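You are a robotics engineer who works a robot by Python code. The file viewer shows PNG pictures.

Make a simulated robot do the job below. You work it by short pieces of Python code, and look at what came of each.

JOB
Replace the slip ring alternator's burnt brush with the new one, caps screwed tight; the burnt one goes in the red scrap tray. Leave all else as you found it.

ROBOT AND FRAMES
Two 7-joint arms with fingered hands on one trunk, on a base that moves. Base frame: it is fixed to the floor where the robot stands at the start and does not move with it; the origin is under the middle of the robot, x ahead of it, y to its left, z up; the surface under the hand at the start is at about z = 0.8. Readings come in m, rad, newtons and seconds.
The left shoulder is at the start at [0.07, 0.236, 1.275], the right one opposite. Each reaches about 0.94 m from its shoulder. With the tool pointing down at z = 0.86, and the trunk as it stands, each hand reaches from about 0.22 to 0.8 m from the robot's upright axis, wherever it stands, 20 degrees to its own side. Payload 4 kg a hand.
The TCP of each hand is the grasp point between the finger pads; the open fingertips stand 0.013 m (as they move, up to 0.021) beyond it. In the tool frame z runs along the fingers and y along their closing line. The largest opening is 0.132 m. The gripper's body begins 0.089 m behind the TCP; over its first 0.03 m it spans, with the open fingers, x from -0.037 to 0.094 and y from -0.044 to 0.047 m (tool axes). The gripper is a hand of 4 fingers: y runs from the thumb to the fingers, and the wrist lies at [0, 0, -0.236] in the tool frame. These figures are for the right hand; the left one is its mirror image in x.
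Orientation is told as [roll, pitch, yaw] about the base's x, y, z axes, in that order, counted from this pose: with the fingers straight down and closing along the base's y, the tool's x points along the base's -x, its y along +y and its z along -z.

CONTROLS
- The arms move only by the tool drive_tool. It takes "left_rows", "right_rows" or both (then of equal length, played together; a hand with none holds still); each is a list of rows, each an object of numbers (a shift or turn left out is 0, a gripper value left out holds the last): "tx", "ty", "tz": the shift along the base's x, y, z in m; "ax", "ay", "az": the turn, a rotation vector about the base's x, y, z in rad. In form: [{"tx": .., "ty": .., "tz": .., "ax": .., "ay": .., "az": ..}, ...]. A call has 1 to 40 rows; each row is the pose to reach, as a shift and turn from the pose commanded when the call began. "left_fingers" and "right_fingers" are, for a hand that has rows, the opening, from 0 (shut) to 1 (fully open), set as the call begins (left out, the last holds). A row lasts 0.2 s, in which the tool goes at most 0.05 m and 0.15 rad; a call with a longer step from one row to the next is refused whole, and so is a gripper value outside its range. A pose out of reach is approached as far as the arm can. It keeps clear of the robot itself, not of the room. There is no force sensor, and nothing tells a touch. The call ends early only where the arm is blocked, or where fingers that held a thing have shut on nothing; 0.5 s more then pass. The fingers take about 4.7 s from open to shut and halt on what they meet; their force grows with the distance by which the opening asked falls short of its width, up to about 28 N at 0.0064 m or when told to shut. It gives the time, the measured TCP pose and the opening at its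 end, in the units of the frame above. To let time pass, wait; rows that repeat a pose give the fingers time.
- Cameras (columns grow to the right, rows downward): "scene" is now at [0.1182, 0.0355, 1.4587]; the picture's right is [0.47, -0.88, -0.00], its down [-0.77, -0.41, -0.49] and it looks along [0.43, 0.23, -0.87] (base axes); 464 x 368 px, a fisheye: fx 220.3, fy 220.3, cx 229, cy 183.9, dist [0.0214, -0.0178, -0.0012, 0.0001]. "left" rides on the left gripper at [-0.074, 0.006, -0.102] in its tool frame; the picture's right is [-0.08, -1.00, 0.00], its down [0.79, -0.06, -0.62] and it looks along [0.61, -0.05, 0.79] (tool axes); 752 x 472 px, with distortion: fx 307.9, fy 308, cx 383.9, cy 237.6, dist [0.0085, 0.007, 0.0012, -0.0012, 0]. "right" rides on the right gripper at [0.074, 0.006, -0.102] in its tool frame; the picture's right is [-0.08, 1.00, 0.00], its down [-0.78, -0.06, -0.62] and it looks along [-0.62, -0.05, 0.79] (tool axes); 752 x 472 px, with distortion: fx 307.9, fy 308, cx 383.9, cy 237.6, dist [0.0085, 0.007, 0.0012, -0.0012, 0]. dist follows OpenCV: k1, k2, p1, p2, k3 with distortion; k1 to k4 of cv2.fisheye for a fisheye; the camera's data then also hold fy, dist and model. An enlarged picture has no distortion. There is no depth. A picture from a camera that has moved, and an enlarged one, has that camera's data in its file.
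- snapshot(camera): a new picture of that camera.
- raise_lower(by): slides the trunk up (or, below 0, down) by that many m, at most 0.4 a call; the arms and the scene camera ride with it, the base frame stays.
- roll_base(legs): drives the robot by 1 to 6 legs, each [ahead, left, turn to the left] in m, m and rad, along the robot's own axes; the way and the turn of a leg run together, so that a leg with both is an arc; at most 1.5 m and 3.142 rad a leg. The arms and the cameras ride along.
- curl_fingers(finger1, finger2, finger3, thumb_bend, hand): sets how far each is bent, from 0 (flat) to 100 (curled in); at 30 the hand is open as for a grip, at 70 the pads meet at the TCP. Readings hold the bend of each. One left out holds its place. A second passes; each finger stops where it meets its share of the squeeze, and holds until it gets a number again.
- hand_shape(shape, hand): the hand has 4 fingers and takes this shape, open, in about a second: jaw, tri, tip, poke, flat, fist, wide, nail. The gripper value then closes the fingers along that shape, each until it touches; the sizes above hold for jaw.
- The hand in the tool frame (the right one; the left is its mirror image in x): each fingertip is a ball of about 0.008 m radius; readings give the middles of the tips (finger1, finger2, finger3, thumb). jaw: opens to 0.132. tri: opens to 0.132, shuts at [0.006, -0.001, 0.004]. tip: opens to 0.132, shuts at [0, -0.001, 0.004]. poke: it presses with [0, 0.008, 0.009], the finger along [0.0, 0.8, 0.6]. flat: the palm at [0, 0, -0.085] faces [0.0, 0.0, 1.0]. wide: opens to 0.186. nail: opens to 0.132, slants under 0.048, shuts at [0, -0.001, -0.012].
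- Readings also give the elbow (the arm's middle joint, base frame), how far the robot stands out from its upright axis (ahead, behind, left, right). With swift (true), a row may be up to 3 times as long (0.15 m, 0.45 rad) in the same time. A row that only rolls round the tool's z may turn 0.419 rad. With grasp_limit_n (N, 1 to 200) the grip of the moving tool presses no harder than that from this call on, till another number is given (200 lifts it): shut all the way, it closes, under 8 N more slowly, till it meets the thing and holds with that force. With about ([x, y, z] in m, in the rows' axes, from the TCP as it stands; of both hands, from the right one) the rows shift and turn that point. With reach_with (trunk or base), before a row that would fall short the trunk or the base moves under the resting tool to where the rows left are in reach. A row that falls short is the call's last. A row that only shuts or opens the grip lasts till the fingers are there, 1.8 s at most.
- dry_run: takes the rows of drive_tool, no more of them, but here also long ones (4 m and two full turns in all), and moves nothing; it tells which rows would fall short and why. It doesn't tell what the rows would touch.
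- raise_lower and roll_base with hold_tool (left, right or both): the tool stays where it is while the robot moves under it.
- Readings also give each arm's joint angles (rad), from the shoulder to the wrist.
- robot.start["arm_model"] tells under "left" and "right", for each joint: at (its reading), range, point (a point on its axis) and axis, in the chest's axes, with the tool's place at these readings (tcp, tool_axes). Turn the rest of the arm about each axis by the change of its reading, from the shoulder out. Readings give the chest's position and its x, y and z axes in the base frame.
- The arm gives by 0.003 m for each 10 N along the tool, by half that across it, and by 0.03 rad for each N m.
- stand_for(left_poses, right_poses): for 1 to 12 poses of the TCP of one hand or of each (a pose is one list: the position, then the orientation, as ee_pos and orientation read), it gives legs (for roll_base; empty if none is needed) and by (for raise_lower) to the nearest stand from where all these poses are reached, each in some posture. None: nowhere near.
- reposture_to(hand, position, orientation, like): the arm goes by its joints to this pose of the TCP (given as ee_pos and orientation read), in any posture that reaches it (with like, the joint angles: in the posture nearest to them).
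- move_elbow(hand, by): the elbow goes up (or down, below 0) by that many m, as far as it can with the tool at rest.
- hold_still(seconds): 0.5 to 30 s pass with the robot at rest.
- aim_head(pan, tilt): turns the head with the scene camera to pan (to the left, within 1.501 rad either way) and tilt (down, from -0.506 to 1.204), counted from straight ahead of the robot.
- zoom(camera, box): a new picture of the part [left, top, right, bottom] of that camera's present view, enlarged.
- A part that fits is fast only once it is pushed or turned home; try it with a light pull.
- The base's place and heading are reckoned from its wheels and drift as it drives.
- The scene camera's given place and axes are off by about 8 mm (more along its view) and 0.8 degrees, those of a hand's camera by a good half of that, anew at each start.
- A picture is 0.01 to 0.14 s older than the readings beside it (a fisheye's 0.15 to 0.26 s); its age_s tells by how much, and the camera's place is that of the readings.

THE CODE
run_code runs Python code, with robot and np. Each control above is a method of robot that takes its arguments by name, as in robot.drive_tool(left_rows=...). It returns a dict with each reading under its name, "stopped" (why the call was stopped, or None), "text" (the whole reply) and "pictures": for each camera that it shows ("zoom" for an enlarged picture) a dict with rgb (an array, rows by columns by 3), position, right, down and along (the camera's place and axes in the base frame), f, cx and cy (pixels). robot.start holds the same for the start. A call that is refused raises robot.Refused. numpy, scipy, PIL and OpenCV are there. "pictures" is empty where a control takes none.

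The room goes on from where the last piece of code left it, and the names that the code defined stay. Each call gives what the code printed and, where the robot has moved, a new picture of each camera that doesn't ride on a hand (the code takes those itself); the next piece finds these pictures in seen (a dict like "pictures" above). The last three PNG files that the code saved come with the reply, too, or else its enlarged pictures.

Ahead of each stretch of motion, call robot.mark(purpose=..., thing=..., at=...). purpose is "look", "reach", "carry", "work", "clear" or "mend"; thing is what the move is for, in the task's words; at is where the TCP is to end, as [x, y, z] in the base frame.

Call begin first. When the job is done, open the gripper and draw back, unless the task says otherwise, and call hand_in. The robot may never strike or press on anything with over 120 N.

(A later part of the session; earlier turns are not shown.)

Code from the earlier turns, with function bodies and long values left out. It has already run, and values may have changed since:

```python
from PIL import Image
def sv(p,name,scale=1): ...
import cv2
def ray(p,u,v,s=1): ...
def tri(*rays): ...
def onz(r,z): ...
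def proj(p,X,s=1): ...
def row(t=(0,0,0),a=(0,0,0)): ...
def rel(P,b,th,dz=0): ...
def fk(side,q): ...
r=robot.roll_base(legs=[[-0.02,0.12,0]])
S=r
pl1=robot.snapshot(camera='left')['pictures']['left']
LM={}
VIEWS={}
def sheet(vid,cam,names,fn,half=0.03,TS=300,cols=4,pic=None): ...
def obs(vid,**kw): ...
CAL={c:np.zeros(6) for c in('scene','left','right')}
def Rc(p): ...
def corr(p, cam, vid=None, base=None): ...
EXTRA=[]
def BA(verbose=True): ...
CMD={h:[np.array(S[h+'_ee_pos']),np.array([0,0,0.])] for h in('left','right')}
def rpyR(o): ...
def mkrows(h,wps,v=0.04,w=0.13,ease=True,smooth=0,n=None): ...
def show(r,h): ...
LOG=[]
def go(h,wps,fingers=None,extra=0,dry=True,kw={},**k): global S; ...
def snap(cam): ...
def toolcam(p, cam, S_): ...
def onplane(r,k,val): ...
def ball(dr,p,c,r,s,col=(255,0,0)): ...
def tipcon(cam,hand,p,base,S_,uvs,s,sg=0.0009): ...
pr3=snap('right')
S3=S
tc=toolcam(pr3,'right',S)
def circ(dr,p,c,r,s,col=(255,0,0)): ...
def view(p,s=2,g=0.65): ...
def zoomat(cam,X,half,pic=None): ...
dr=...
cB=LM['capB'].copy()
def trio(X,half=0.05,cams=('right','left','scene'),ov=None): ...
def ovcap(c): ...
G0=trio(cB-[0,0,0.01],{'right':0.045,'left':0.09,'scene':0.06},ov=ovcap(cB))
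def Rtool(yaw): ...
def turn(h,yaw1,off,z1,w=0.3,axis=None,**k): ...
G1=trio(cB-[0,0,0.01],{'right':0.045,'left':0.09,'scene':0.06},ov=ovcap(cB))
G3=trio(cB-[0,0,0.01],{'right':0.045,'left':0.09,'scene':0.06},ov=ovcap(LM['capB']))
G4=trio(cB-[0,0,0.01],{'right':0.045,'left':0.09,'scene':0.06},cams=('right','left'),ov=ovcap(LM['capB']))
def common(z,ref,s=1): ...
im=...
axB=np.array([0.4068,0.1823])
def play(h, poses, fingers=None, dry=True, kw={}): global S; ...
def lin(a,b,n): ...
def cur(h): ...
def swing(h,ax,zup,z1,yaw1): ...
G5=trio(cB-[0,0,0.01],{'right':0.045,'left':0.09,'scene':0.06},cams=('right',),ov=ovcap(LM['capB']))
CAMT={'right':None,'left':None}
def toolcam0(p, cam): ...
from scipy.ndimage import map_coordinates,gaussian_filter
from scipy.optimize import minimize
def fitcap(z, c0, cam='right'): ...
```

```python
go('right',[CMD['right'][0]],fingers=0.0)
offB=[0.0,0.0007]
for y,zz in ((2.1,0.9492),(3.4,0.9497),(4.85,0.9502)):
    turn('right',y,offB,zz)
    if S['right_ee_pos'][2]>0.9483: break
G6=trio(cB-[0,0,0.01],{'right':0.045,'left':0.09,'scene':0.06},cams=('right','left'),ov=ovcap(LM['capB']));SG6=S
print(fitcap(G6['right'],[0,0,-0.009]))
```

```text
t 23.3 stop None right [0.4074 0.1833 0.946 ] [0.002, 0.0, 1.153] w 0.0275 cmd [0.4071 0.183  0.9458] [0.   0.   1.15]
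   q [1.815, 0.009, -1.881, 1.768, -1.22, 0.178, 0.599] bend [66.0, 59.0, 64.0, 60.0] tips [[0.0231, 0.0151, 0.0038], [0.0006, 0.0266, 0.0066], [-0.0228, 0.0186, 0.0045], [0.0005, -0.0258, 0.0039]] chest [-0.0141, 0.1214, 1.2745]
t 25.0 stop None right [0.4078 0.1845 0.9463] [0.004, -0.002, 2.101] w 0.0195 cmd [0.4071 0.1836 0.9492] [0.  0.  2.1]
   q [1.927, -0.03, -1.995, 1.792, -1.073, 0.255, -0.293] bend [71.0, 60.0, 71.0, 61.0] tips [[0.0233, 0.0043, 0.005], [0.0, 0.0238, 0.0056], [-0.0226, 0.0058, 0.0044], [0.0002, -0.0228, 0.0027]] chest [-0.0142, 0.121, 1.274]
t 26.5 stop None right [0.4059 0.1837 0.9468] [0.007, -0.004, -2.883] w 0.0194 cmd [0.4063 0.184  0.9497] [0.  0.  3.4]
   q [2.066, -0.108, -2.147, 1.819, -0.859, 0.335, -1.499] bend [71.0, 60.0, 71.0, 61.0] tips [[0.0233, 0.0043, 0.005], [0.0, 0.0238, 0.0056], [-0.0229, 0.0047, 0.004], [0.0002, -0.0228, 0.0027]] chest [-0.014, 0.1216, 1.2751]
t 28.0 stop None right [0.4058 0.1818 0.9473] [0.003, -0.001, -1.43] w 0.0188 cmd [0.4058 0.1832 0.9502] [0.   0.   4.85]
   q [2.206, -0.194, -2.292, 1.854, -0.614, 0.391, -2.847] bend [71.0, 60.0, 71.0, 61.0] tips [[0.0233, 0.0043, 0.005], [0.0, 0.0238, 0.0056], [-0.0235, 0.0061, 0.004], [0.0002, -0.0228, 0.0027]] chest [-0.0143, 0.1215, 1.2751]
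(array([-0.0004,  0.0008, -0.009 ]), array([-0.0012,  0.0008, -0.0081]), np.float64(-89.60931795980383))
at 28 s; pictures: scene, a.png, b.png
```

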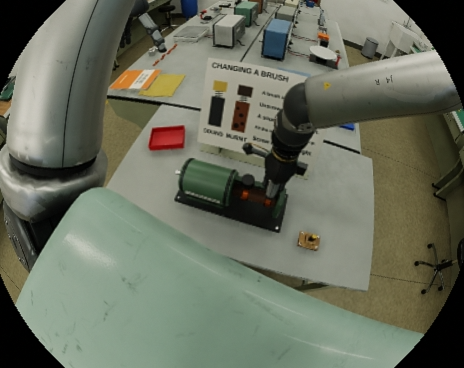

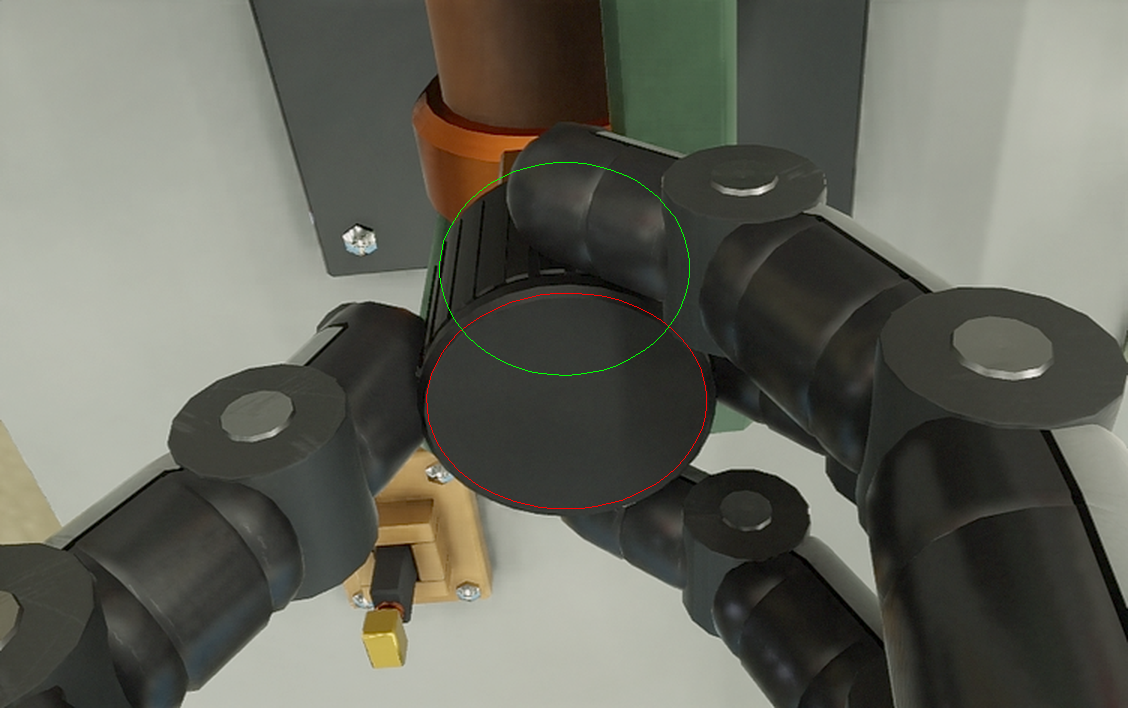

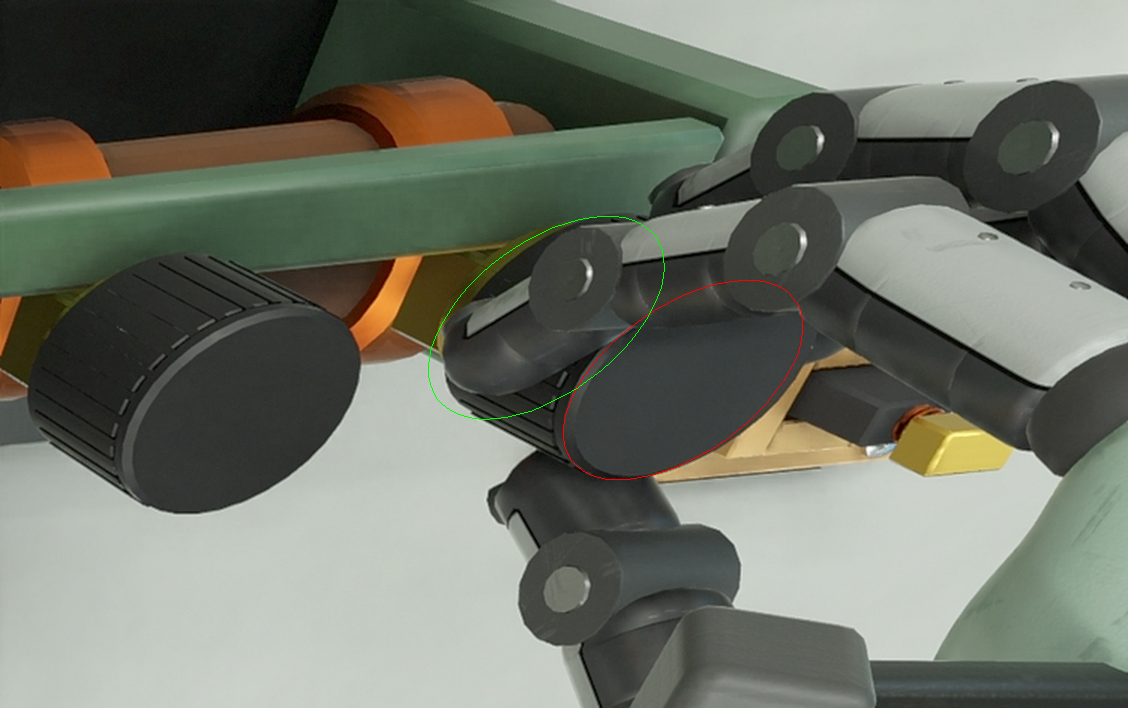

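```python
def cmpL(zs,fn='a.png',crop=(280,700,520,1140),al=(80,750,40,500),ref=None):
    ref=ref or G0['left'];ims=[common(z,ref,2) for z in zs]
    g0=cv2.cvtColor(ims[0],cv2.COLOR_RGB2GRAY).astype(np.float32);tiles=[];outs=[]
    for im in ims:
        g=cv2.cvtColor(im,cv2.COLOR_RGB2GRAY).astype(np.float32)
        Wm=np.eye(2,3,dtype=np.float32);_,Wm=cv2.findTransformECC(g0[al[0]:al[1],al[2]:al[3]],g[al[0]:al[1],al[2]:al[3]],Wm,cv2.MOTION_TRANSLATION)
        full=cv2.warpAffine(im,Wm,(im.shape[1],im.shape[0]),flags=cv2.INTER_CUBIC|cv2.WARP_INVERSE_MAP);outs.append(full)
        t=full[crop[0]:crop[1],crop[2]:crop[3]];k=620/t.shape[1]
        t=(255*(cv2.resize(t,None,fx=k,fy=k,interpolation=cv2.INTER_CUBIC)/255.)**0.55).astype(np.uint8)
        for x in range(0,t.shape[1],50): t[::4,x]=(255,0,0)
        for y in range(0,t.shape[0],50): t[y,::4]=(255,0,0)
        tiles.append(t)
    if len(tiles)%2: tiles.append(tiles[0]*0)
    Image.fromarray(np.vstack([np.hstack(tiles[i:i+2]) for i in range(0,len(tiles),2)])).save(fn);return outs
o=cmpL([g['left'] for g in (G0,G3,G4,G6)],crop=(460,680,660,970))
print(S['text'])
```

```text
time: 28.0
left_ee_pos: [0.4561, 0.5955, 1.246]
left_orientation: [-0.001, 0.003, -0.002]
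left_gripper_width: 0.132
left_shape: jaw
left_bend: [30.0, 30.0, 30.0, 30.0]
left_fingertips: [[-0.0225, 0.0742, 0.0051], [0.0007, 0.0735, 0.0053], [0.0229, 0.074, 0.0046], [-0.0001, -0.0755, 0.0037]]
left_joint angles: [2.429, -0.108, 1.857, 1.525, 1.463, 0.857, -1.337]
left_elbow: [0.2884, 0.3476, 1.5325]
right_ee_pos: [0.4058, 0.1818, 0.9473]
right_orientation: [0.003, -0.001, -1.43]
right_gripper_width: 0.0188
right_shape: jaw
right_bend: [71.0, 60.0, 71.0, 61.0]
right_fingertips: [[0.0233, 0.0043, 0.005], [0.0, 0.0238, 0.0056], [-0.0235, 0.0061, 0.004], [0.0002, -0.0228, 0.0027]]
right_joint angles: [2.206, -0.194, -2.292, 1.854, -0.614, 0.391, -2.847]
right_elbow: [0.3334, -0.0245, 1.457]
right joints allow a turn about the tool's z of: [6.109, -0.175]
trunk travel left (down, up): [-0.754, 0.186]
robot x, y, heading: [-0.0186, 0.1249, 0.0]
stands out: [0.575, 0.288, 0.559, 0.302]
chest position: [-0.0143, 0.1215, 1.2751]
chest axes: [[1.0, -0.0018, -0.0038], [0.0018, 1.0, -0.001], [0.0038, 0.001, 1.0]]
head pan, tilt: [0.49, 1.056]
at 28 s; pictures: a.png
```

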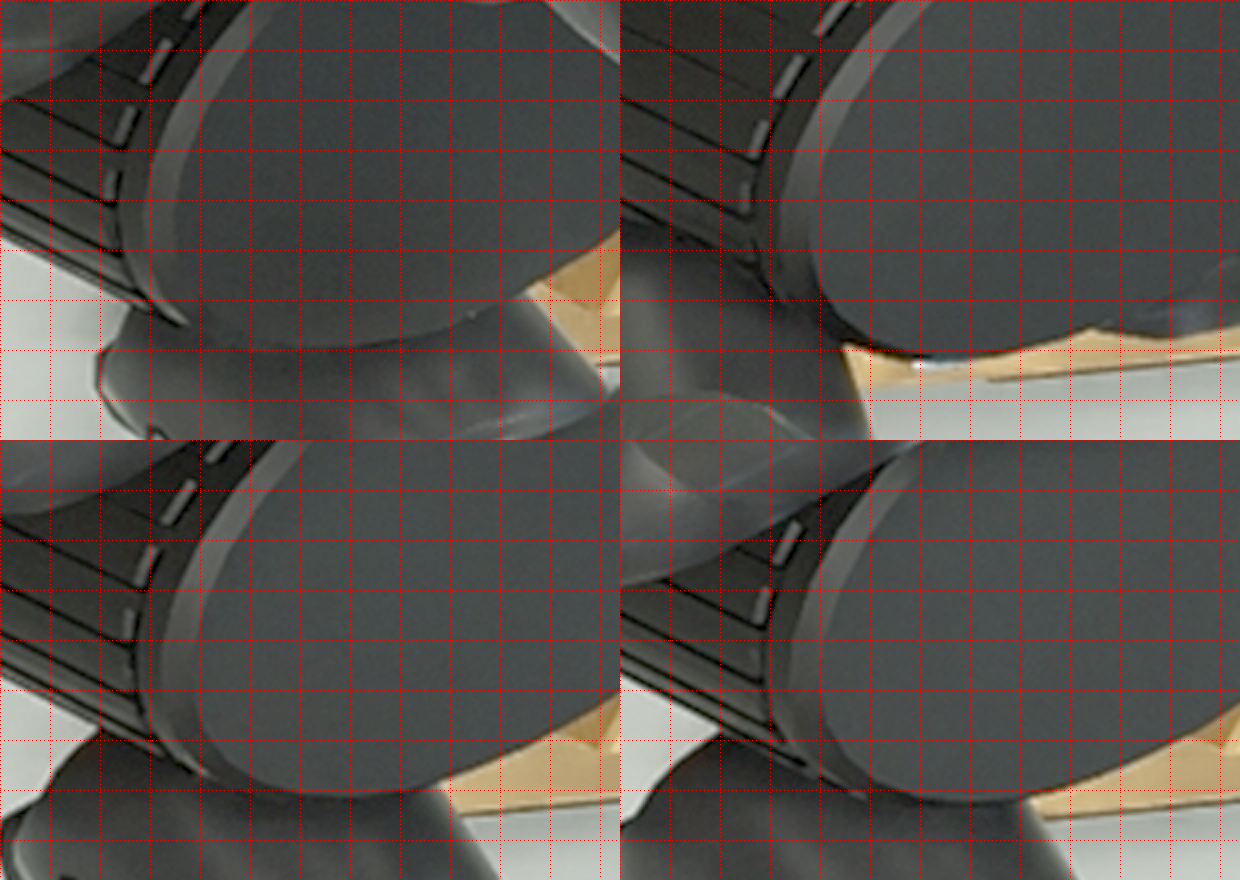

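```python
def grip(h,val,lim=None,maxn=3):
    # a row that only works the fingers; repeated until they stand
    kw={} if lim is None else dict(grasp_limit_n=lim)
    return play(h,[cur(h)],fingers=val,dry=False,kw=kw)
robot.mark(purpose='reach',thing='right-hand brush cap (new grip)',at=[0.4068,0.183,0.9465])
a=cur('right');a[2]=0.9475
play('right',[a],dry=False)
grip('right',0.38)
assert S['right_gripper_width']>0.046
axB=np.array([0.4068,0.1830])
swing('right',axB,0.960,0.9465,-1.1)
c=fitcap(zoomat('right',cB-[0,0,0.01],0.045),[0,0,-0.0095]);print(c)
```

```text
t 28.5 stop None right [0.4059 0.1818 0.9469] [0.003, -0.001, -1.43] w 0.0189 cmd [0.4058 0.1832 0.9475] [0.   0.   4.85]
   q [2.204, -0.194, -2.293, 1.852, -0.614, 0.389, -2.848] bend [71.0, 60.0, 71.0, 61.0] tips [[0.0233, 0.0043, 0.005], [0.0, 0.0238, 0.0056], [-0.0235, 0.0061, 0.004], [0.0002, -0.0228, 0.0027]] chest [-0.0155, 0.1213, 1.2744]
t 30.2 stop None right [0.4063 0.1826 0.9462] [0.001, -0.001, -1.434] w 0.0544 cmd [0.4058 0.1832 0.9475] [0.   0.   4.85]
   q [2.203, -0.194, -2.293, 1.848, -0.614, 0.393, -2.847] bend [55.0, 53.0, 54.0, 53.0] tips [[0.023, 0.0332, 0.0046], [-0.0006, 0.0377, 0.0047], [-0.0233, 0.0343, 0.0056], [0.0, -0.037, 0.0021]] chest [-0.017, 0.1216, 1.2744]
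t 34.5 stop None right [0.4075 0.1836 0.9468] [-0.002, -0.002, -1.099] w 0.0514 cmd [0.4068 0.183  0.9465] [ 0.   0.  -1.1]
   q [1.805, 0.009, -1.866, 1.765, -1.241, 0.171, 2.847] bend [55.0, 55.0, 55.0, 54.0] tips [[0.023, 0.0332, 0.0046], [0.0001, 0.0326, 0.005], [-0.0233, 0.0343, 0.0056], [0.0005, -0.0348, 0.0027]] chest [-0.0153, 0.1215, 1.2737]
(array([-0.0012, -0.0016, -0.0095]), array([-0.0014, -0.0013, -0.0093]), np.float64(-119.35702882374687))
at 35 s; pictures: scene, 255_zoom.png
```

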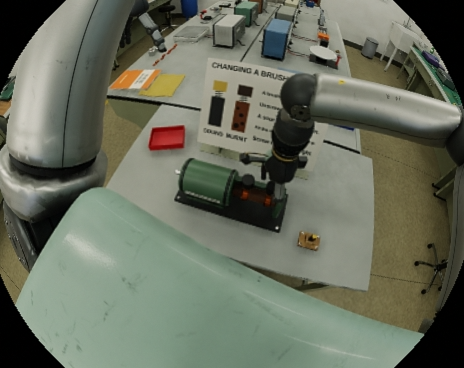

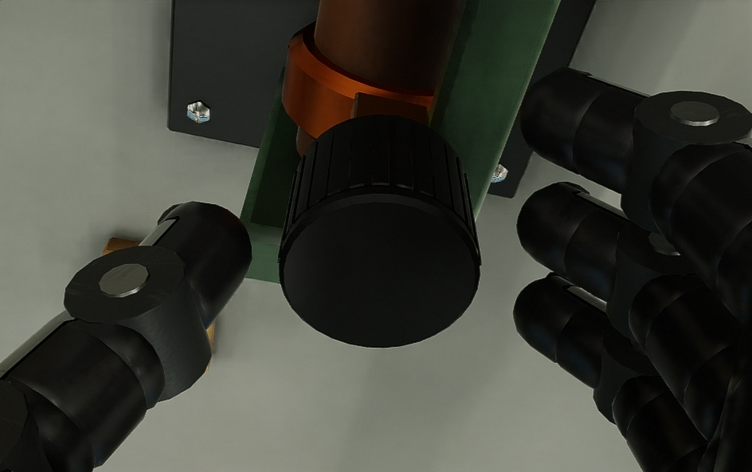

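```python
robot.mark(purpose='work',thing='right-hand brush cap (unscrew)',at=[0.407,0.183,0.951])
grip('right',0.0)
z0=S['right_ee_pos'][2]
for y,zz in ((0.6,0.9505),(2.3,0.951),(4.8,0.9516)):
    turn('right',y,[0,0],zz,axis=[0.4064,0.183])
    if S['right_ee_pos'][2]>zz-0.0012: break
G7=trio(cB-[0,0,0.01],{'right':0.045,'left':0.09,'scene':0.06},cams=('right','left'),ov=ovcap(LM['capB']));SG7=S
print(fitcap(G7['right'],[0,0,-0.009]))
o=cmpL([g['left'] for g in (G0,G4,G6,G7)],fn='c.png',crop=(460,680,660,970))
```

```text
t 37.6 stop None right [0.4065 0.1827 0.946 ] [0.0, -0.003, -1.095] w 0.0196 cmd [0.4068 0.183  0.9465] [ 0.   0.  -1.1]
   q [1.805, 0.009, -1.868, 1.768, -1.241, 0.169, 2.847] bend [74.0, 61.0, 71.0, 60.0] tips [[0.0225, -0.0009, 0.0036], [0.0002, 0.0246, 0.0047], [-0.022, 0.0055, 0.0048], [-0.0004, -0.0246, 0.002]] chest [-0.0163, 0.122, 1.274]
t 39.5 stop None right [0.4062 0.1813 0.9466] [0.004, 0.007, 0.604] w 0.0184 cmd [0.4064 0.183  0.9505] [0.  0.  0.6]
   q [1.984, -0.052, -2.061, 1.808, -0.981, 0.291, 1.237] bend [73.0, 61.0, 71.0, 61.0] tips [[0.0235, -0.0009, 0.0039], [0.0002, 0.0246, 0.0047], [-0.0229, 0.006, 0.0044], [0.0003, -0.0227, 0.0028]] chest [-0.0134, 0.1209, 1.274]
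t 41.3 stop None right [0.4072 0.1835 0.9474] [0.002, 0.004, 2.306] w 0.0184 cmd [0.4064 0.183  0.951 ] [0.  0.  2.3]
   q [2.145, -0.147, -2.227, 1.84, -0.73, 0.37, -0.356] bend [73.0, 61.0, 71.0, 61.0] tips [[0.0235, -0.0009, 0.0039], [0.0002, 0.0246, 0.0047], [-0.0229, 0.006, 0.0044], [0.0003, -0.0227, 0.0028]] chest [-0.0139, 0.1229, 1.2744]
t 43.6 stop None right [0.4058 0.1833 0.9474] [-0.001, -0.002, -1.48] w 0.0183 cmd [0.4064 0.183  0.9516] [0.  0.  4.8]
   q [2.192, -0.18, -2.278, 1.85, -0.641, 0.389, -2.815] bend [73.0, 61.0, 71.0, 61.0] tips [[0.0234, 0.0001, 0.0057], [0.0002, 0.0246, 0.0047], [-0.0229, 0.006, 0.0044], [0.0003, -0.0227, 0.0028]] chest [-0.0152, 0.123, 1.2752]
(array([-0.0016,  0.0004, -0.009 ]), array([-0.0012,  0.0004, -0.0096]), np.float64(-83.52527585242488))
at 44 s; pictures: scene, a.png, b.png, c.png
```

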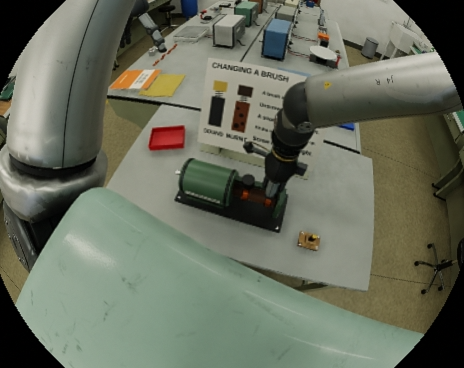

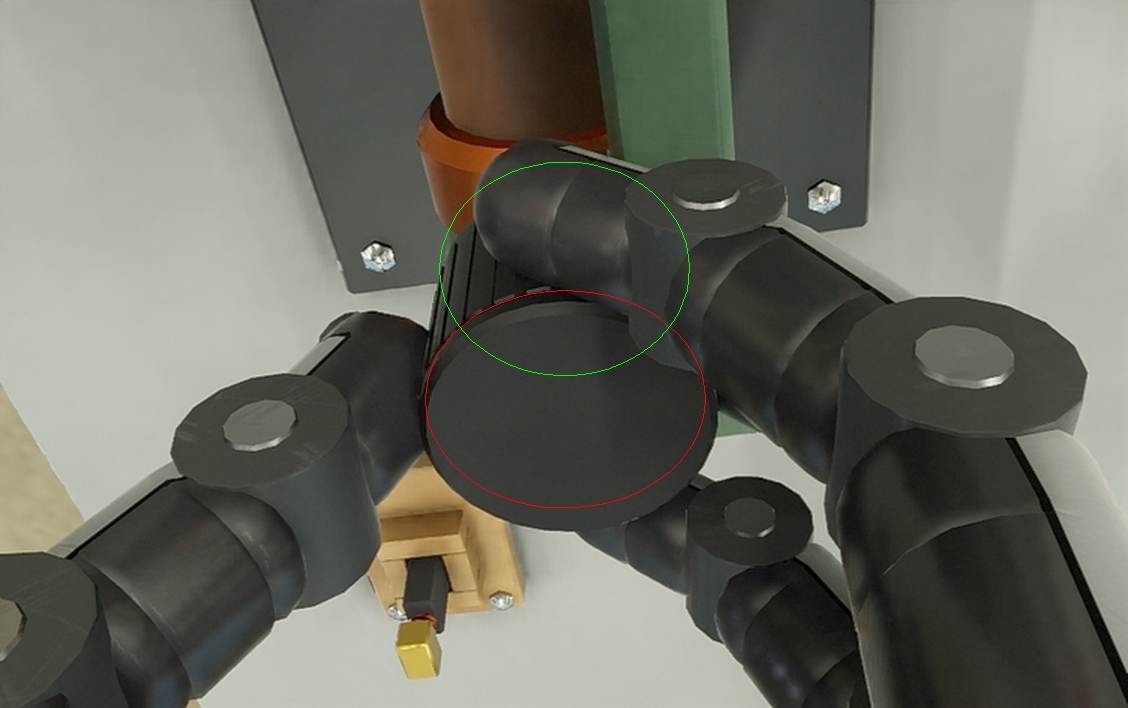

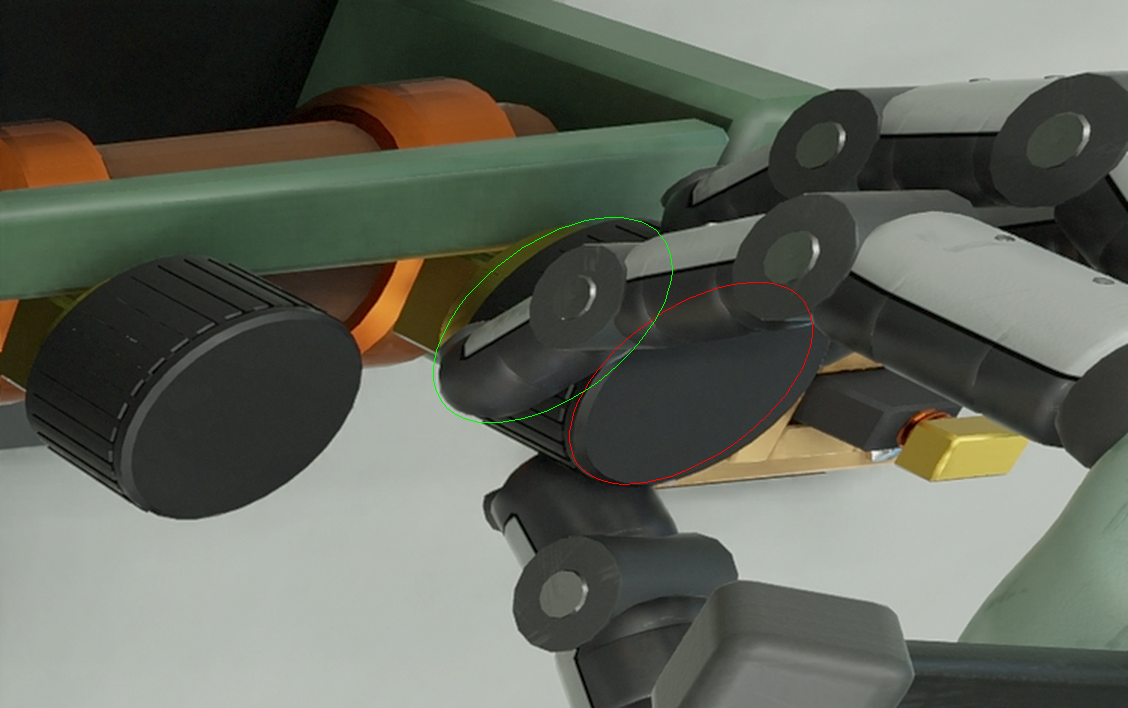

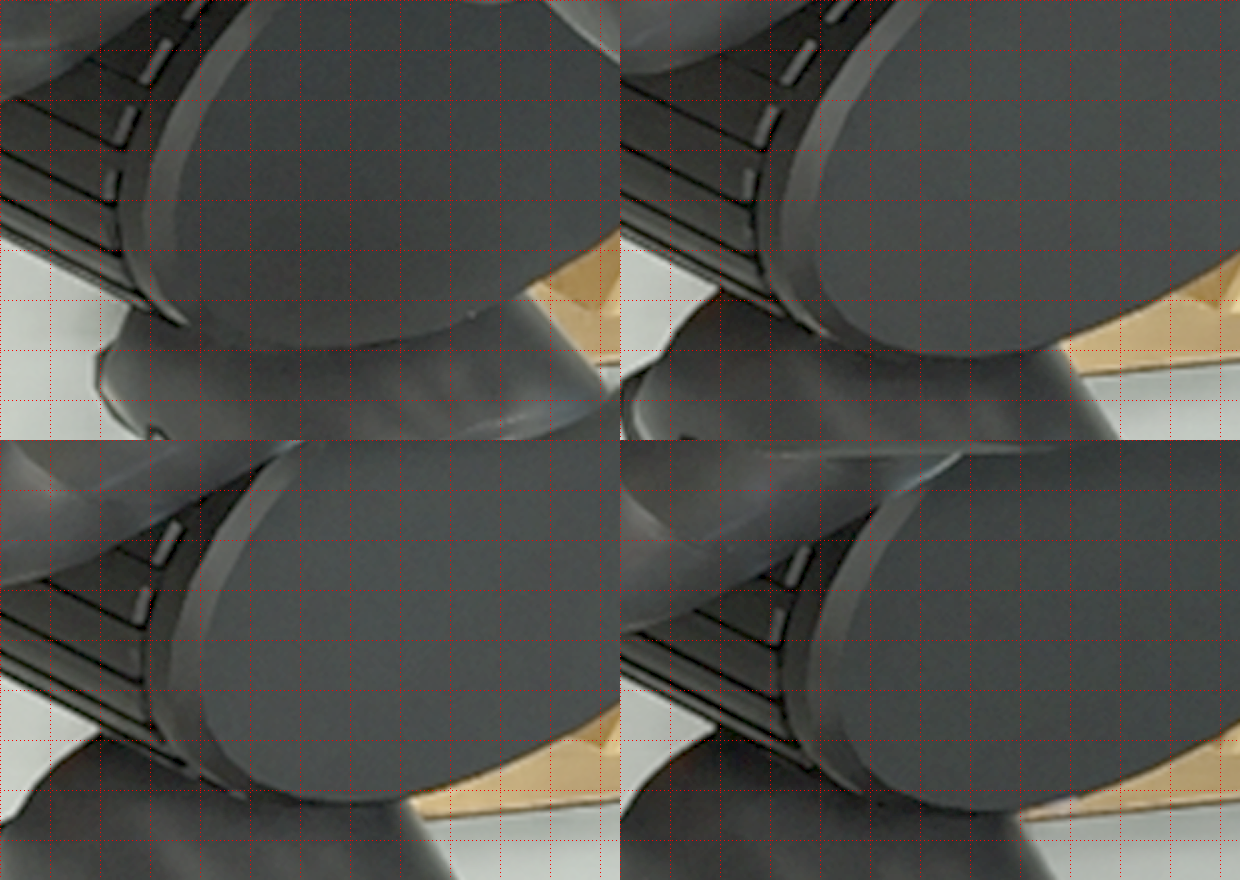

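```python
def regrip(ax,zg,yaw1,thing,zrel=None):
    robot.mark(purpose='reach',thing=thing+' (new grip)',at=[*map(float,ax),float(zg)])
    if zrel is not None:
        a=cur('right');a[2]=zrel;play('right',[a],dry=False)
    grip('right',0.38)
    assert S['right_gripper_width']>0.046
    swing('right',ax,zg+0.0135,zg,yaw1)
    c=fitcap(zoomat('right',[*ax,zg-0.003],0.045),[0,0,-0.0095]);print('cap in tool',c[1])
    return c[1]
axB=np.array([0.4064,0.1828])
c=regrip(axB,0.948,-1.1,'right-hand brush cap',0.948)
assert abs(c[0]+0.0009)<0.002 and abs(c[1])<0.0025
robot.mark(purpose='work',thing='right-hand brush cap (unscrew)',at=[0.407,0.183,0.953])
grip('right',0.0)
for y,zz in ((2.4,0.9525),(4.8,0.953)):
    turn('right',y,[0,0],zz,axis=axB,w=0.36)
    if S['right_ee_pos'][2]>zz-0.0015: break
G8=trio(cB-[0,0,0.01],{'right':0.045,'left':0.09,'scene':0.06},cams=('right','left'),ov=ovcap(LM['capB']));SG8=S
print(fitcap(G8['right'],[0,0,-0.009]))
o=cmpL([g['left'] for g in (G0,G6,G7,G8)],fn='c.png',crop=(460,680,660,970))
```

```text
t 44.0 stop None right [0.4059 0.1833 0.9471] [0.0, -0.001, -1.481] w 0.0184 cmd [0.4064 0.183  0.948 ] [0.  0.  4.8]
   q [2.189, -0.182, -2.279, 1.848, -0.641, 0.386, -2.813] bend [73.0, 61.0, 71.0, 61.0] tips [[0.023, -0.0008, 0.004], [0.0002, 0.0246, 0.0047], [-0.0229, 0.006, 0.0044], [0.0003, -0.0227, 0.0028]] chest [-0.0152, 0.1221, 1.274]
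t 45.7 stop None right [0.4057 0.1832 0.9479] [0.0, -0.002, -1.481] w 0.0558 cmd [0.4064 0.183  0.948 ] [0.  0.  4.8]
   q [2.19, -0.182, -2.279, 1.845, -0.642, 0.393, -2.813] bend [54.0, 52.0, 54.0, 53.0] tips [[0.0236, 0.034, 0.005], [0.0003, 0.037, 0.0053], [-0.0237, 0.0342, 0.0052], [-0.0002, -0.0383, 0.0035]] chest [-0.015, 0.1221, 1.2739]
t 50.0 stop None right [0.407  0.1818 0.9468] [-0.001, -0.002, -1.103] w 0.0518 cmd [0.4064 0.1828 0.948 ] [ 0.   0.  -1.1]
   q [1.81, 0.01, -1.868, 1.773, -1.236, 0.171, 2.859] bend [55.0, 55.0, 55.0, 54.0] tips [[0.0236, 0.034, 0.005], [0.0005, 0.0324, 0.005], [-0.0233, 0.0329, 0.0047], [0.0008, -0.0356, 0.0031]] chest [-0.0145, 0.1228, 1.274]
cap in tool [-0.0014 -0.0002 -0.0093]
t 53.3 stop None right [0.4048 0.1832 0.9462] [0.0, -0.002, -1.1] w 0.0205 cmd [0.4064 0.1828 0.948 ] [ 0.   0.  -1.1]
   q [1.808, 0.012, -1.869, 1.775, -1.236, 0.169, 2.855] bend [70.0, 60.0, 73.0, 61.0] tips [[0.0224, 0.0087, 0.0051], [0.0002, 0.0246, 0.0049], [-0.0229, 0.0017, 0.0032], [-0.0004, -0.0236, 0.0035]] chest [-0.0146, 0.1227, 1.2739]
t 55.9 stop None right [0.4064 0.1837 0.9476] [0.002, -0.008, 2.405] w 0.0191 cmd [0.4064 0.1828 0.9525] [0.  0.  2.4]
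   q [2.122, -0.126, -2.197, 1.836, -0.768, 0.363, -0.471] bend [71.0, 60.0, 73.0, 61.0] tips [[0.0232, 0.0058, 0.0033], [0.0002, 0.0246, 0.0049], [-0.0225, 0.0015, 0.0043], [-0.0005, -0.0235, 0.0022]] chest [-0.0136, 0.1223, 1.2745]
t 57.9 stop None right [0.4064 0.1822 0.952 ] [-0.003, -0.002, -1.483] w 0.0199 cmd [0.4064 0.1828 0.953 ] [0.  0.  4.8]
   q [2.21, -0.182, -2.281, 1.85, -0.628, 0.408, -2.806] bend [71.0, 60.0, 72.0, 61.0] tips [[0.0232, 0.0058, 0.0033], [-0.0001, 0.0254, 0.0047], [-0.0232, 0.0018, 0.005], [-0.0002, -0.0215, 0.0026]] chest [-0.0157, 0.1214, 1.2747]
(array([-0.0016,  0.0016, -0.009 ]), array([-0.0011,  0.0017, -0.0098]), np.float64(-82.08166755446305))
at 58 s; pictures: scene, a.png, b.png, c.png
```

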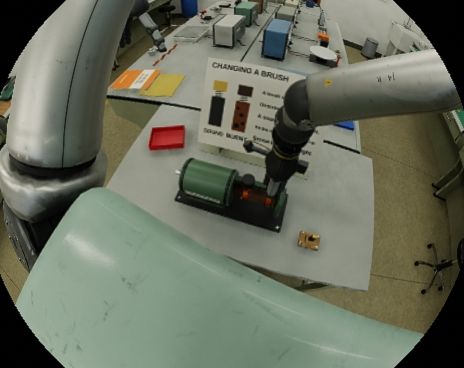

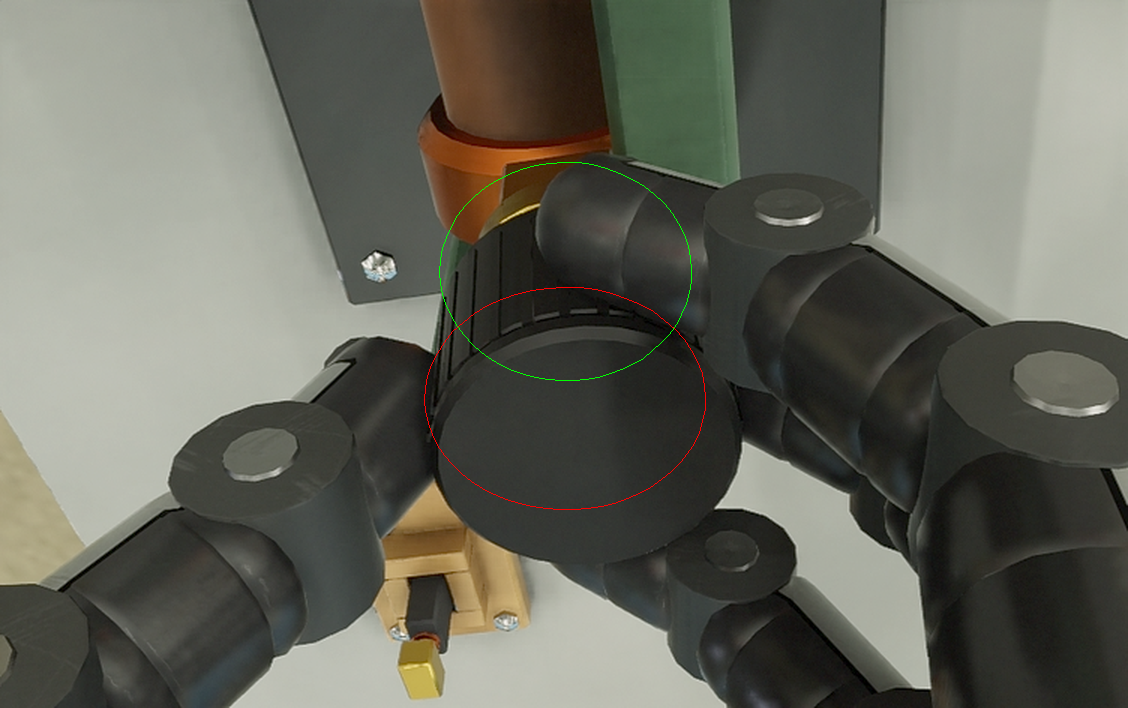

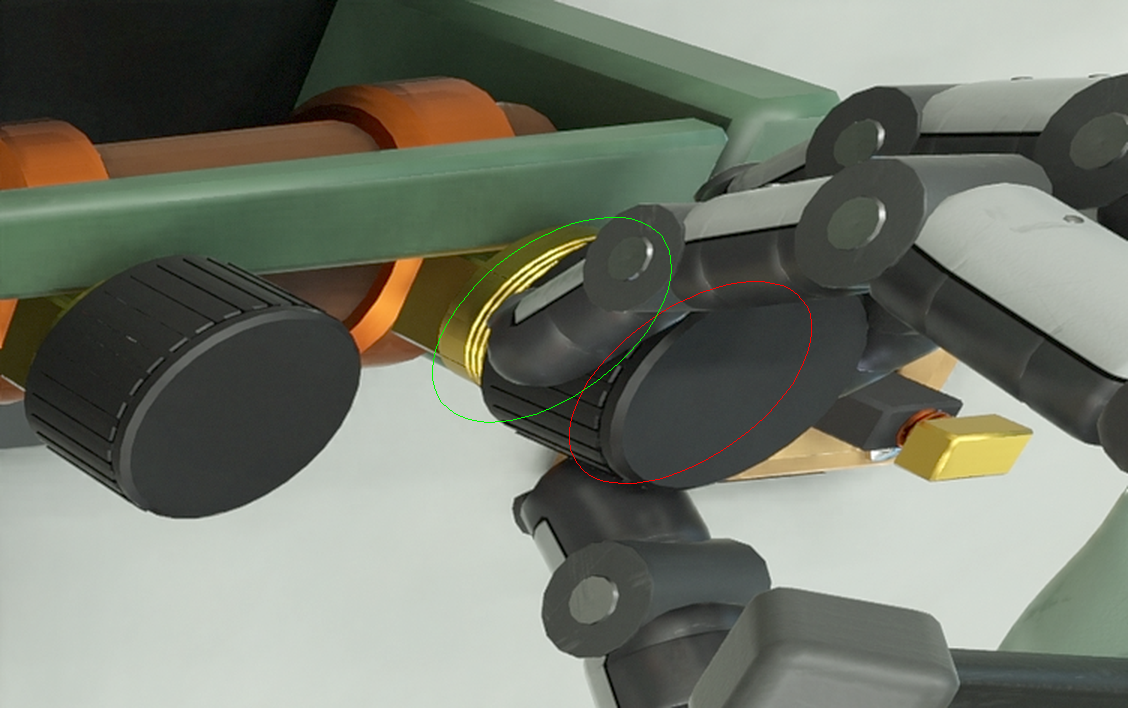

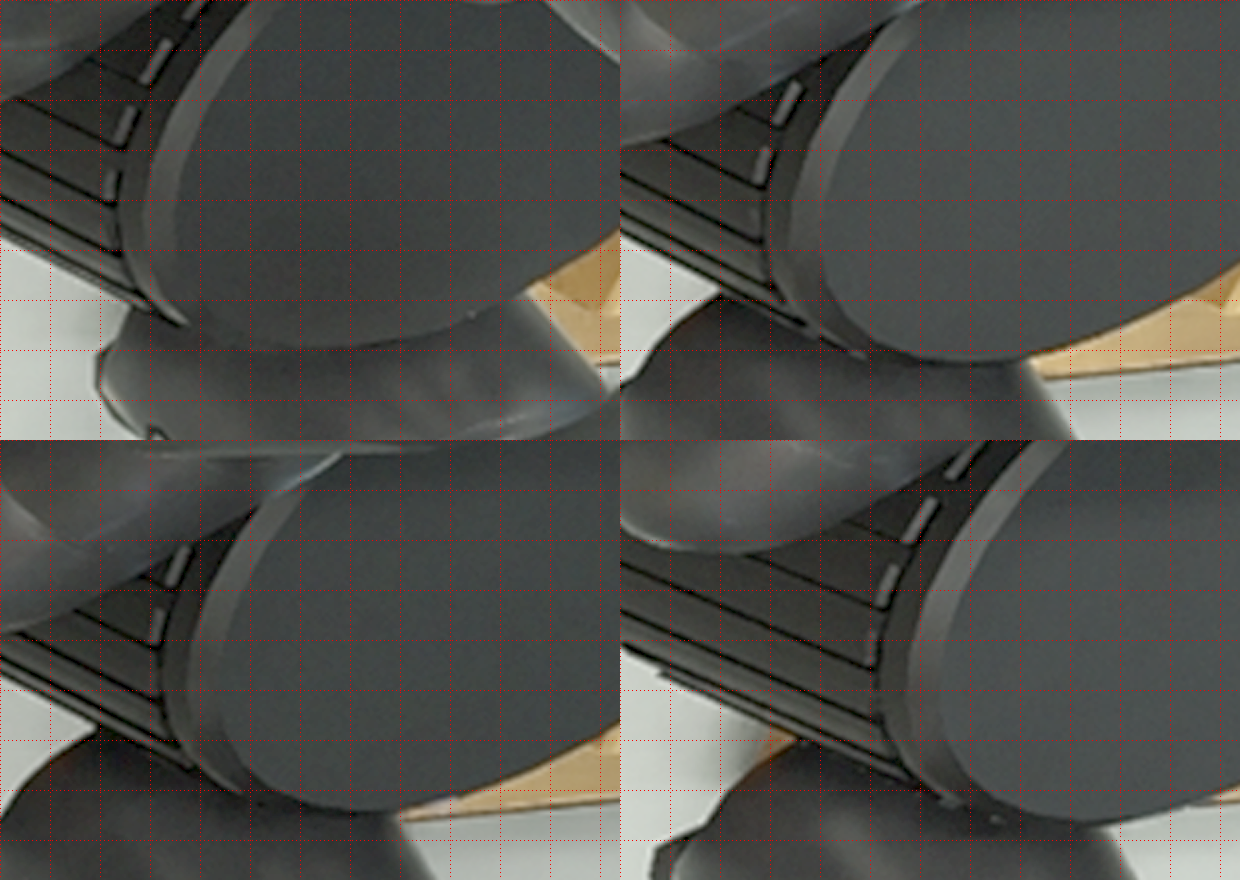

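```python
robot.mark(purpose='carry',thing='right-hand brush cap (lift off)',at=[0.4055,0.1828,1.0])
go('right',[[0.4052,0.1828,0.958],[0.4052,0.1828,1.0]],v=0.015)
G9=trio(cB-[0,0,0.01],{'right':0.045,'left':0.09,'scene':0.05});SG9=S
```

```text
t 59.4 stop None right [0.404  0.1824 1.0008] [-0.003, -0.001, -1.488] w 0.0206 cmd [0.4052 0.1828 1.    ] [0.  0.  4.8]
   q [2.304, -0.134, -2.224, 1.876, -0.656, 0.492, -2.8] bend [71.0, 60.0, 72.0, 61.0] tips [[0.0228, 0.0069, 0.0033], [-0.0001, 0.0254, 0.0047], [-0.0228, 0.0036, 0.0038], [-0.0002, -0.0215, 0.0026]] chest [-0.0157, 0.1214, 1.2746]
at 59 s; pictures: scene, a.png, b.png, c.png
```

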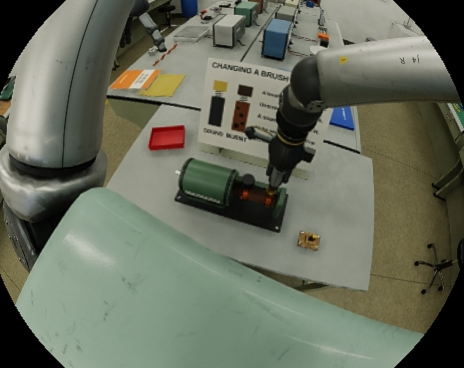

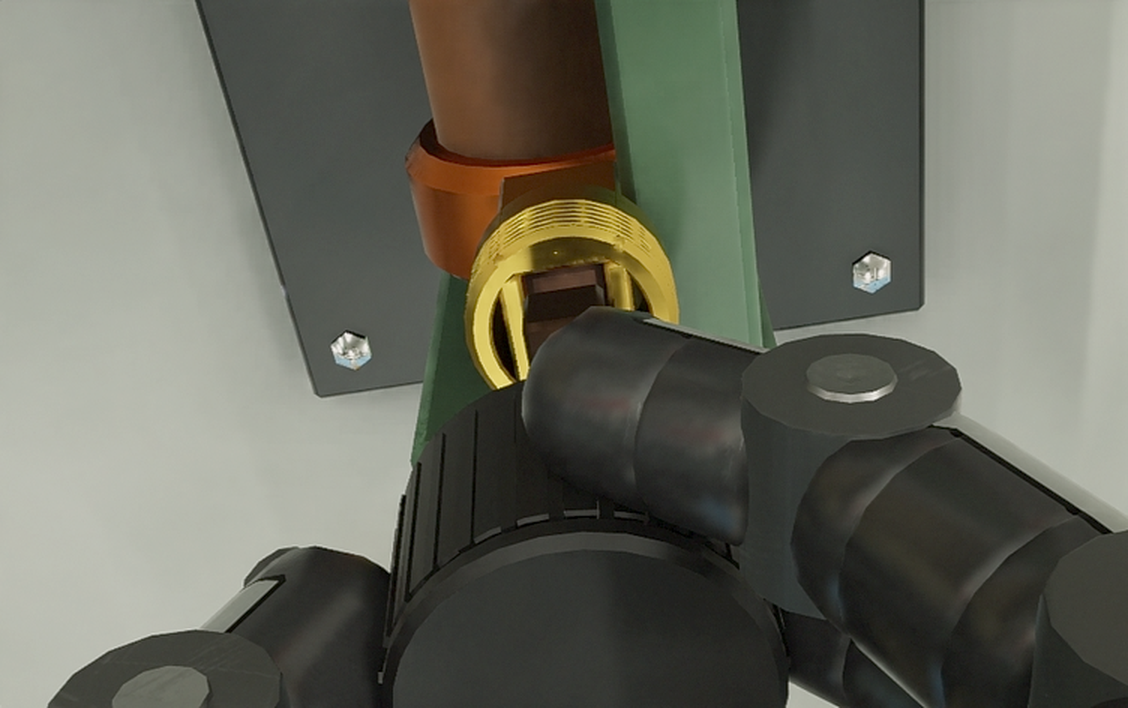

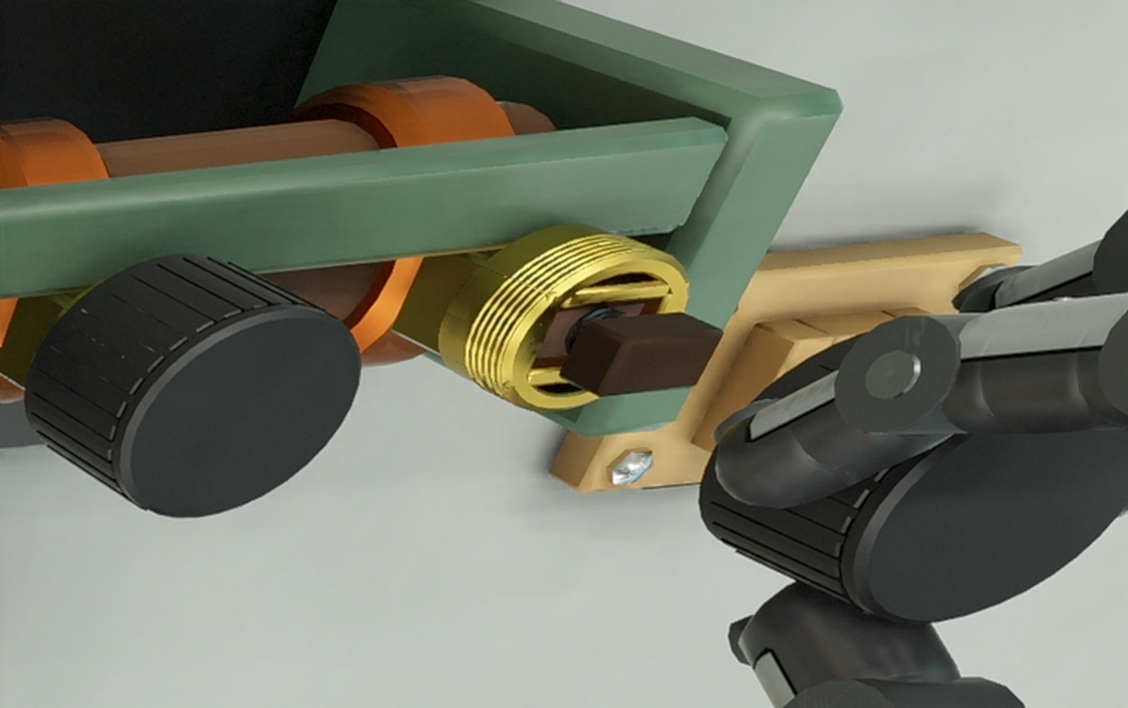

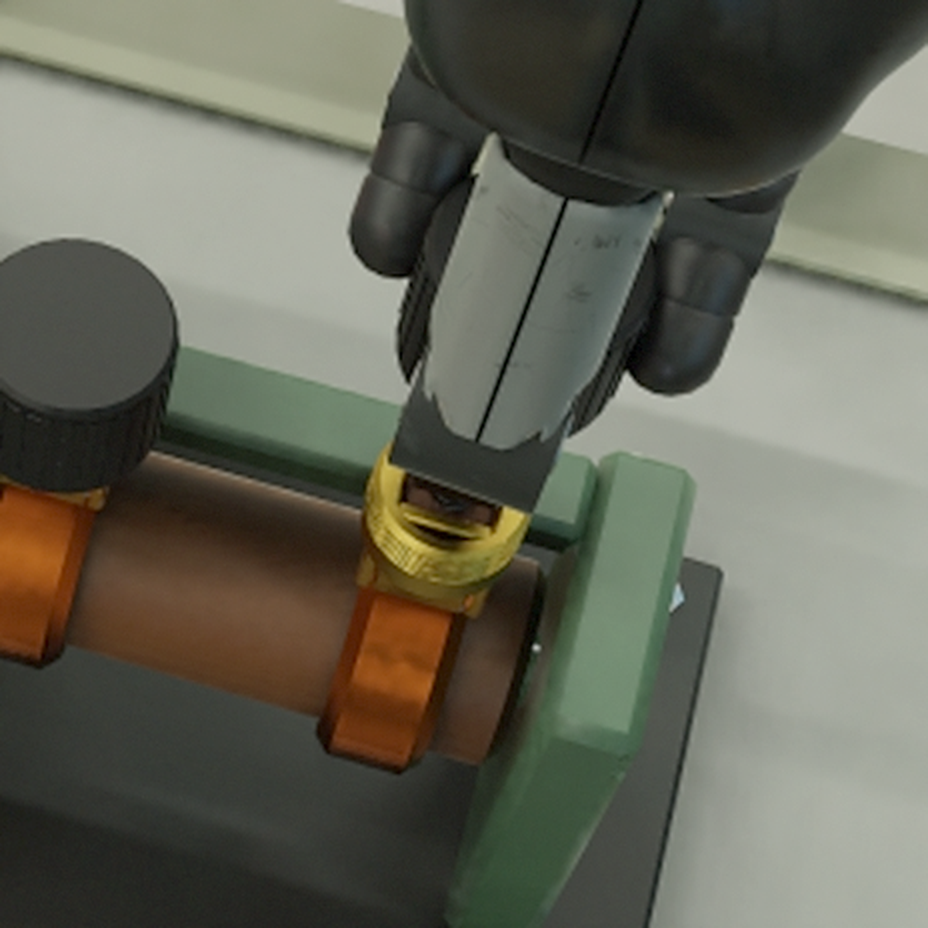

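```python
def go2(lw,rw,lf=None,rf=None,kw={},**k):
    global S
    n=max(len(mkrows('left',lw,**k)[0]),len(mkrows('right',rw,**k)[0]))
    lr,le=mkrows('left',lw,n=n,**k);rr,re_=mkrows('right',rw,n=n,**k)
    a=dict(left_rows=lr,right_rows=rr)
    t=robot.dry_run(**a)['text']
    if not t.startswith('every row'): print(t);raise RuntimeError('dry run')
    if lf is not None: a['left_fingers']=lf
    if rf is not None: a['right_fingers']=rf
    S=robot.drive_tool(**a,**kw);CMD['left']=[le[:3].copy(),le[3:].copy()];CMD['right']=[re_[:3].copy(),re_[3:].copy()]
    show(S,'left');show(S,'right')
    if S['stopped']: print(S['text'])
Ls=np.array([x[2]['left_ee_pos']+x[2]['left_orientation'] if isinstance(x[2]['left_ee_pos'],list) else np.r_[x[2]['left_ee_pos'],x[2]['left_orientation']] for x in LOG]);print(Ls.mean(0),Ls.std(0))
CMD['left']=[Ls.mean(0)[:3],Ls.mean(0)[3:]]
lw=[[0.415,0.29,1.10,0,0,-1.05]];rw=[[0.42,0.13,1.02],[0.50,-0.19,1.03]]
n=max(len(mkrows('left',lw)[0]),len(mkrows('right',rw)[0]))
print(robot.dry_run(left_rows=mkrows('left',lw,n=n)[0],right_rows=mkrows('right',rw,n=n)[0])['text'])
```

```text
[ 0.4553  0.5954  1.2461 -0.0013  0.0034 -0.002 ] [0.0005 0.0006 0.0005 0.0005 0.0008 0.    ]
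left hand would fall short: row 6, 7, 8, 9, 10, 11 (row 6: the arm would meet the robot's body; short by 0.007 m and 0.017 rad; another posture of the arm reaches the last pose; with reach_with the robot looks for a place from which the rows are in reach)
right hand would fall short: row 5, 6, 7, 8, 9, 10, 11 (row 5: joint 3, 7 at its end (1 is at the shoulder); short by 0.022 m and 0.0 rad; another posture of the arm reaches the last pose; with reach_with the robot looks for a place from which the rows are in reach)
left fingertips at the last pose, as now bent (base frame): [[0.489, 0.306, 1.096], [0.477, 0.326, 1.096], [0.466, 0.346, 1.096], [0.347, 0.252, 1.097]]
right fingertips at the last pose, as now bent (base frame): [[0.505, -0.166, 1.026], [0.525, -0.187, 1.025], [0.505, -0.212, 1.026], [0.478, -0.191, 1.028]]
at 59 s; pictures: scene
```

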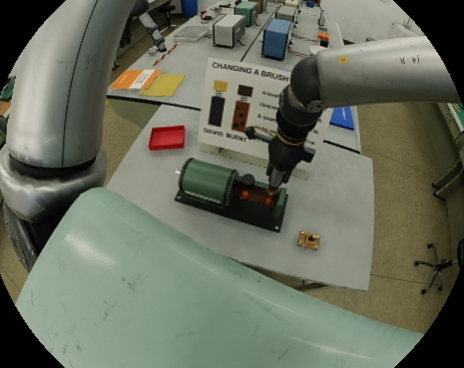

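```python
robot.mark(purpose='carry',thing='right-hand brush cap (hold it aside)',at=[0.49,-0.19,1.03])
go('right',[[0.42,0.13,1.018,4.65],[0.49,-0.19,1.03,3.9]],smooth=2)
print(fitcap(zoomat('right',np.array(S['right_ee_pos'])-[0,0,0.003],0.045),[0,0,-0.0095]))
robot.mark(purpose='reach',thing='burnt brush',at=[0.407,0.183,0.948])
S=robot.hand_shape(shape='tip',hand='left');show(S,'left')
go('left',[[0.415,0.24,1.09,0,0,-1.1]],fingers=0.3)
pl2=snap('left');SL2=S
im,dr=view(pl2,2);tc=toolcam0(pl2,'left')
for t in S['left_fingertips']: ball(dr,tc,t,0.008,2)
im.save('a.png')
LM['burnt']=np.array([0.407,0.1826,0.949])
sheet('l2','left',list(LM),'b.png',half=0.03,pic=pl2)
zs5=zoomat('scene',LM['burnt']-[0,0,0.01],0.035);view(zs5,2)[0].save('c.png')
```

```text
t 62.7 stop None right [ 0.4894 -0.1893  1.0293] [0.004, -0.002, -2.383] w 0.0201 cmd [ 0.49 -0.19  1.03] [0.  0.  3.9]
   q [2.269, 0.808, -2.339, 1.892, -1.213, 0.361, -2.936] bend [71.0, 60.0, 72.0, 61.0] tips [[0.0234, 0.0076, 0.005], [-0.0001, 0.0254, 0.0047], [-0.0233, 0.0033, 0.0053], [-0.0002, -0.0215, 0.0026]] chest [-0.0146, 0.1205, 1.2733]
(array([-0.0012,  0.002 , -0.0095]), array([-0.0012,  0.002 , -0.0095]), np.float64(-92.62250689445375))
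t 63.6 stop None left [0.4557 0.5939 1.2469] [-0.001, 0.003, -0.002] w 0.1321 cmd [0.4553 0.5954 1.2461] [-0.0013  0.0034 -0.002 ]
   q [2.429, -0.108, 1.857, 1.525, 1.463, 0.857, -1.337] bend [2.0, 30.0, 2.0, 25.0] tips [[-0.0225, 0.1016, -0.0118], [0.0007, 0.0735, 0.0053], [0.022, 0.1027, -0.0112], [-0.0003, -0.0764, 0.0027]] chest [-0.0147, 0.1204, 1.2733]
left hand would fall short: row 6, 7, 8, 9, 10, 11 (row 6: the arm would meet the robot's body; short by 0.035 m and 0.105 rad; another posture of the arm reaches the last pose; with reach_with the robot looks for a place from which the rows are in reach)
left fingertips at the last pose, as now bent (base frame): [[0.515, 0.265, 1.103], [0.479, 0.273, 1.086], [0.494, 0.306, 1.103], [0.346, 0.205, 1.087]]
Traceback (most recent call last):
  File "code35", line 7, in <module>
    go('left',[[0.415,0.24,1.09,0,0,-1.1]],fingers=0.3)
    ~~^^^^^^^^^^^^^^^^^^^^^^^^^^^^^^^^^^^^^^^^^^^^^^^^^
  File "code12", line 42, in go
    if not t.startswith('every row'): print(t);raise RuntimeError('dry run')
                                               ^^^^^^^^^^^^^^^^^^^^^^^^^^^^^
RuntimeError: dry run
at 64 s; pictures: scene, 299_zoom.png
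```

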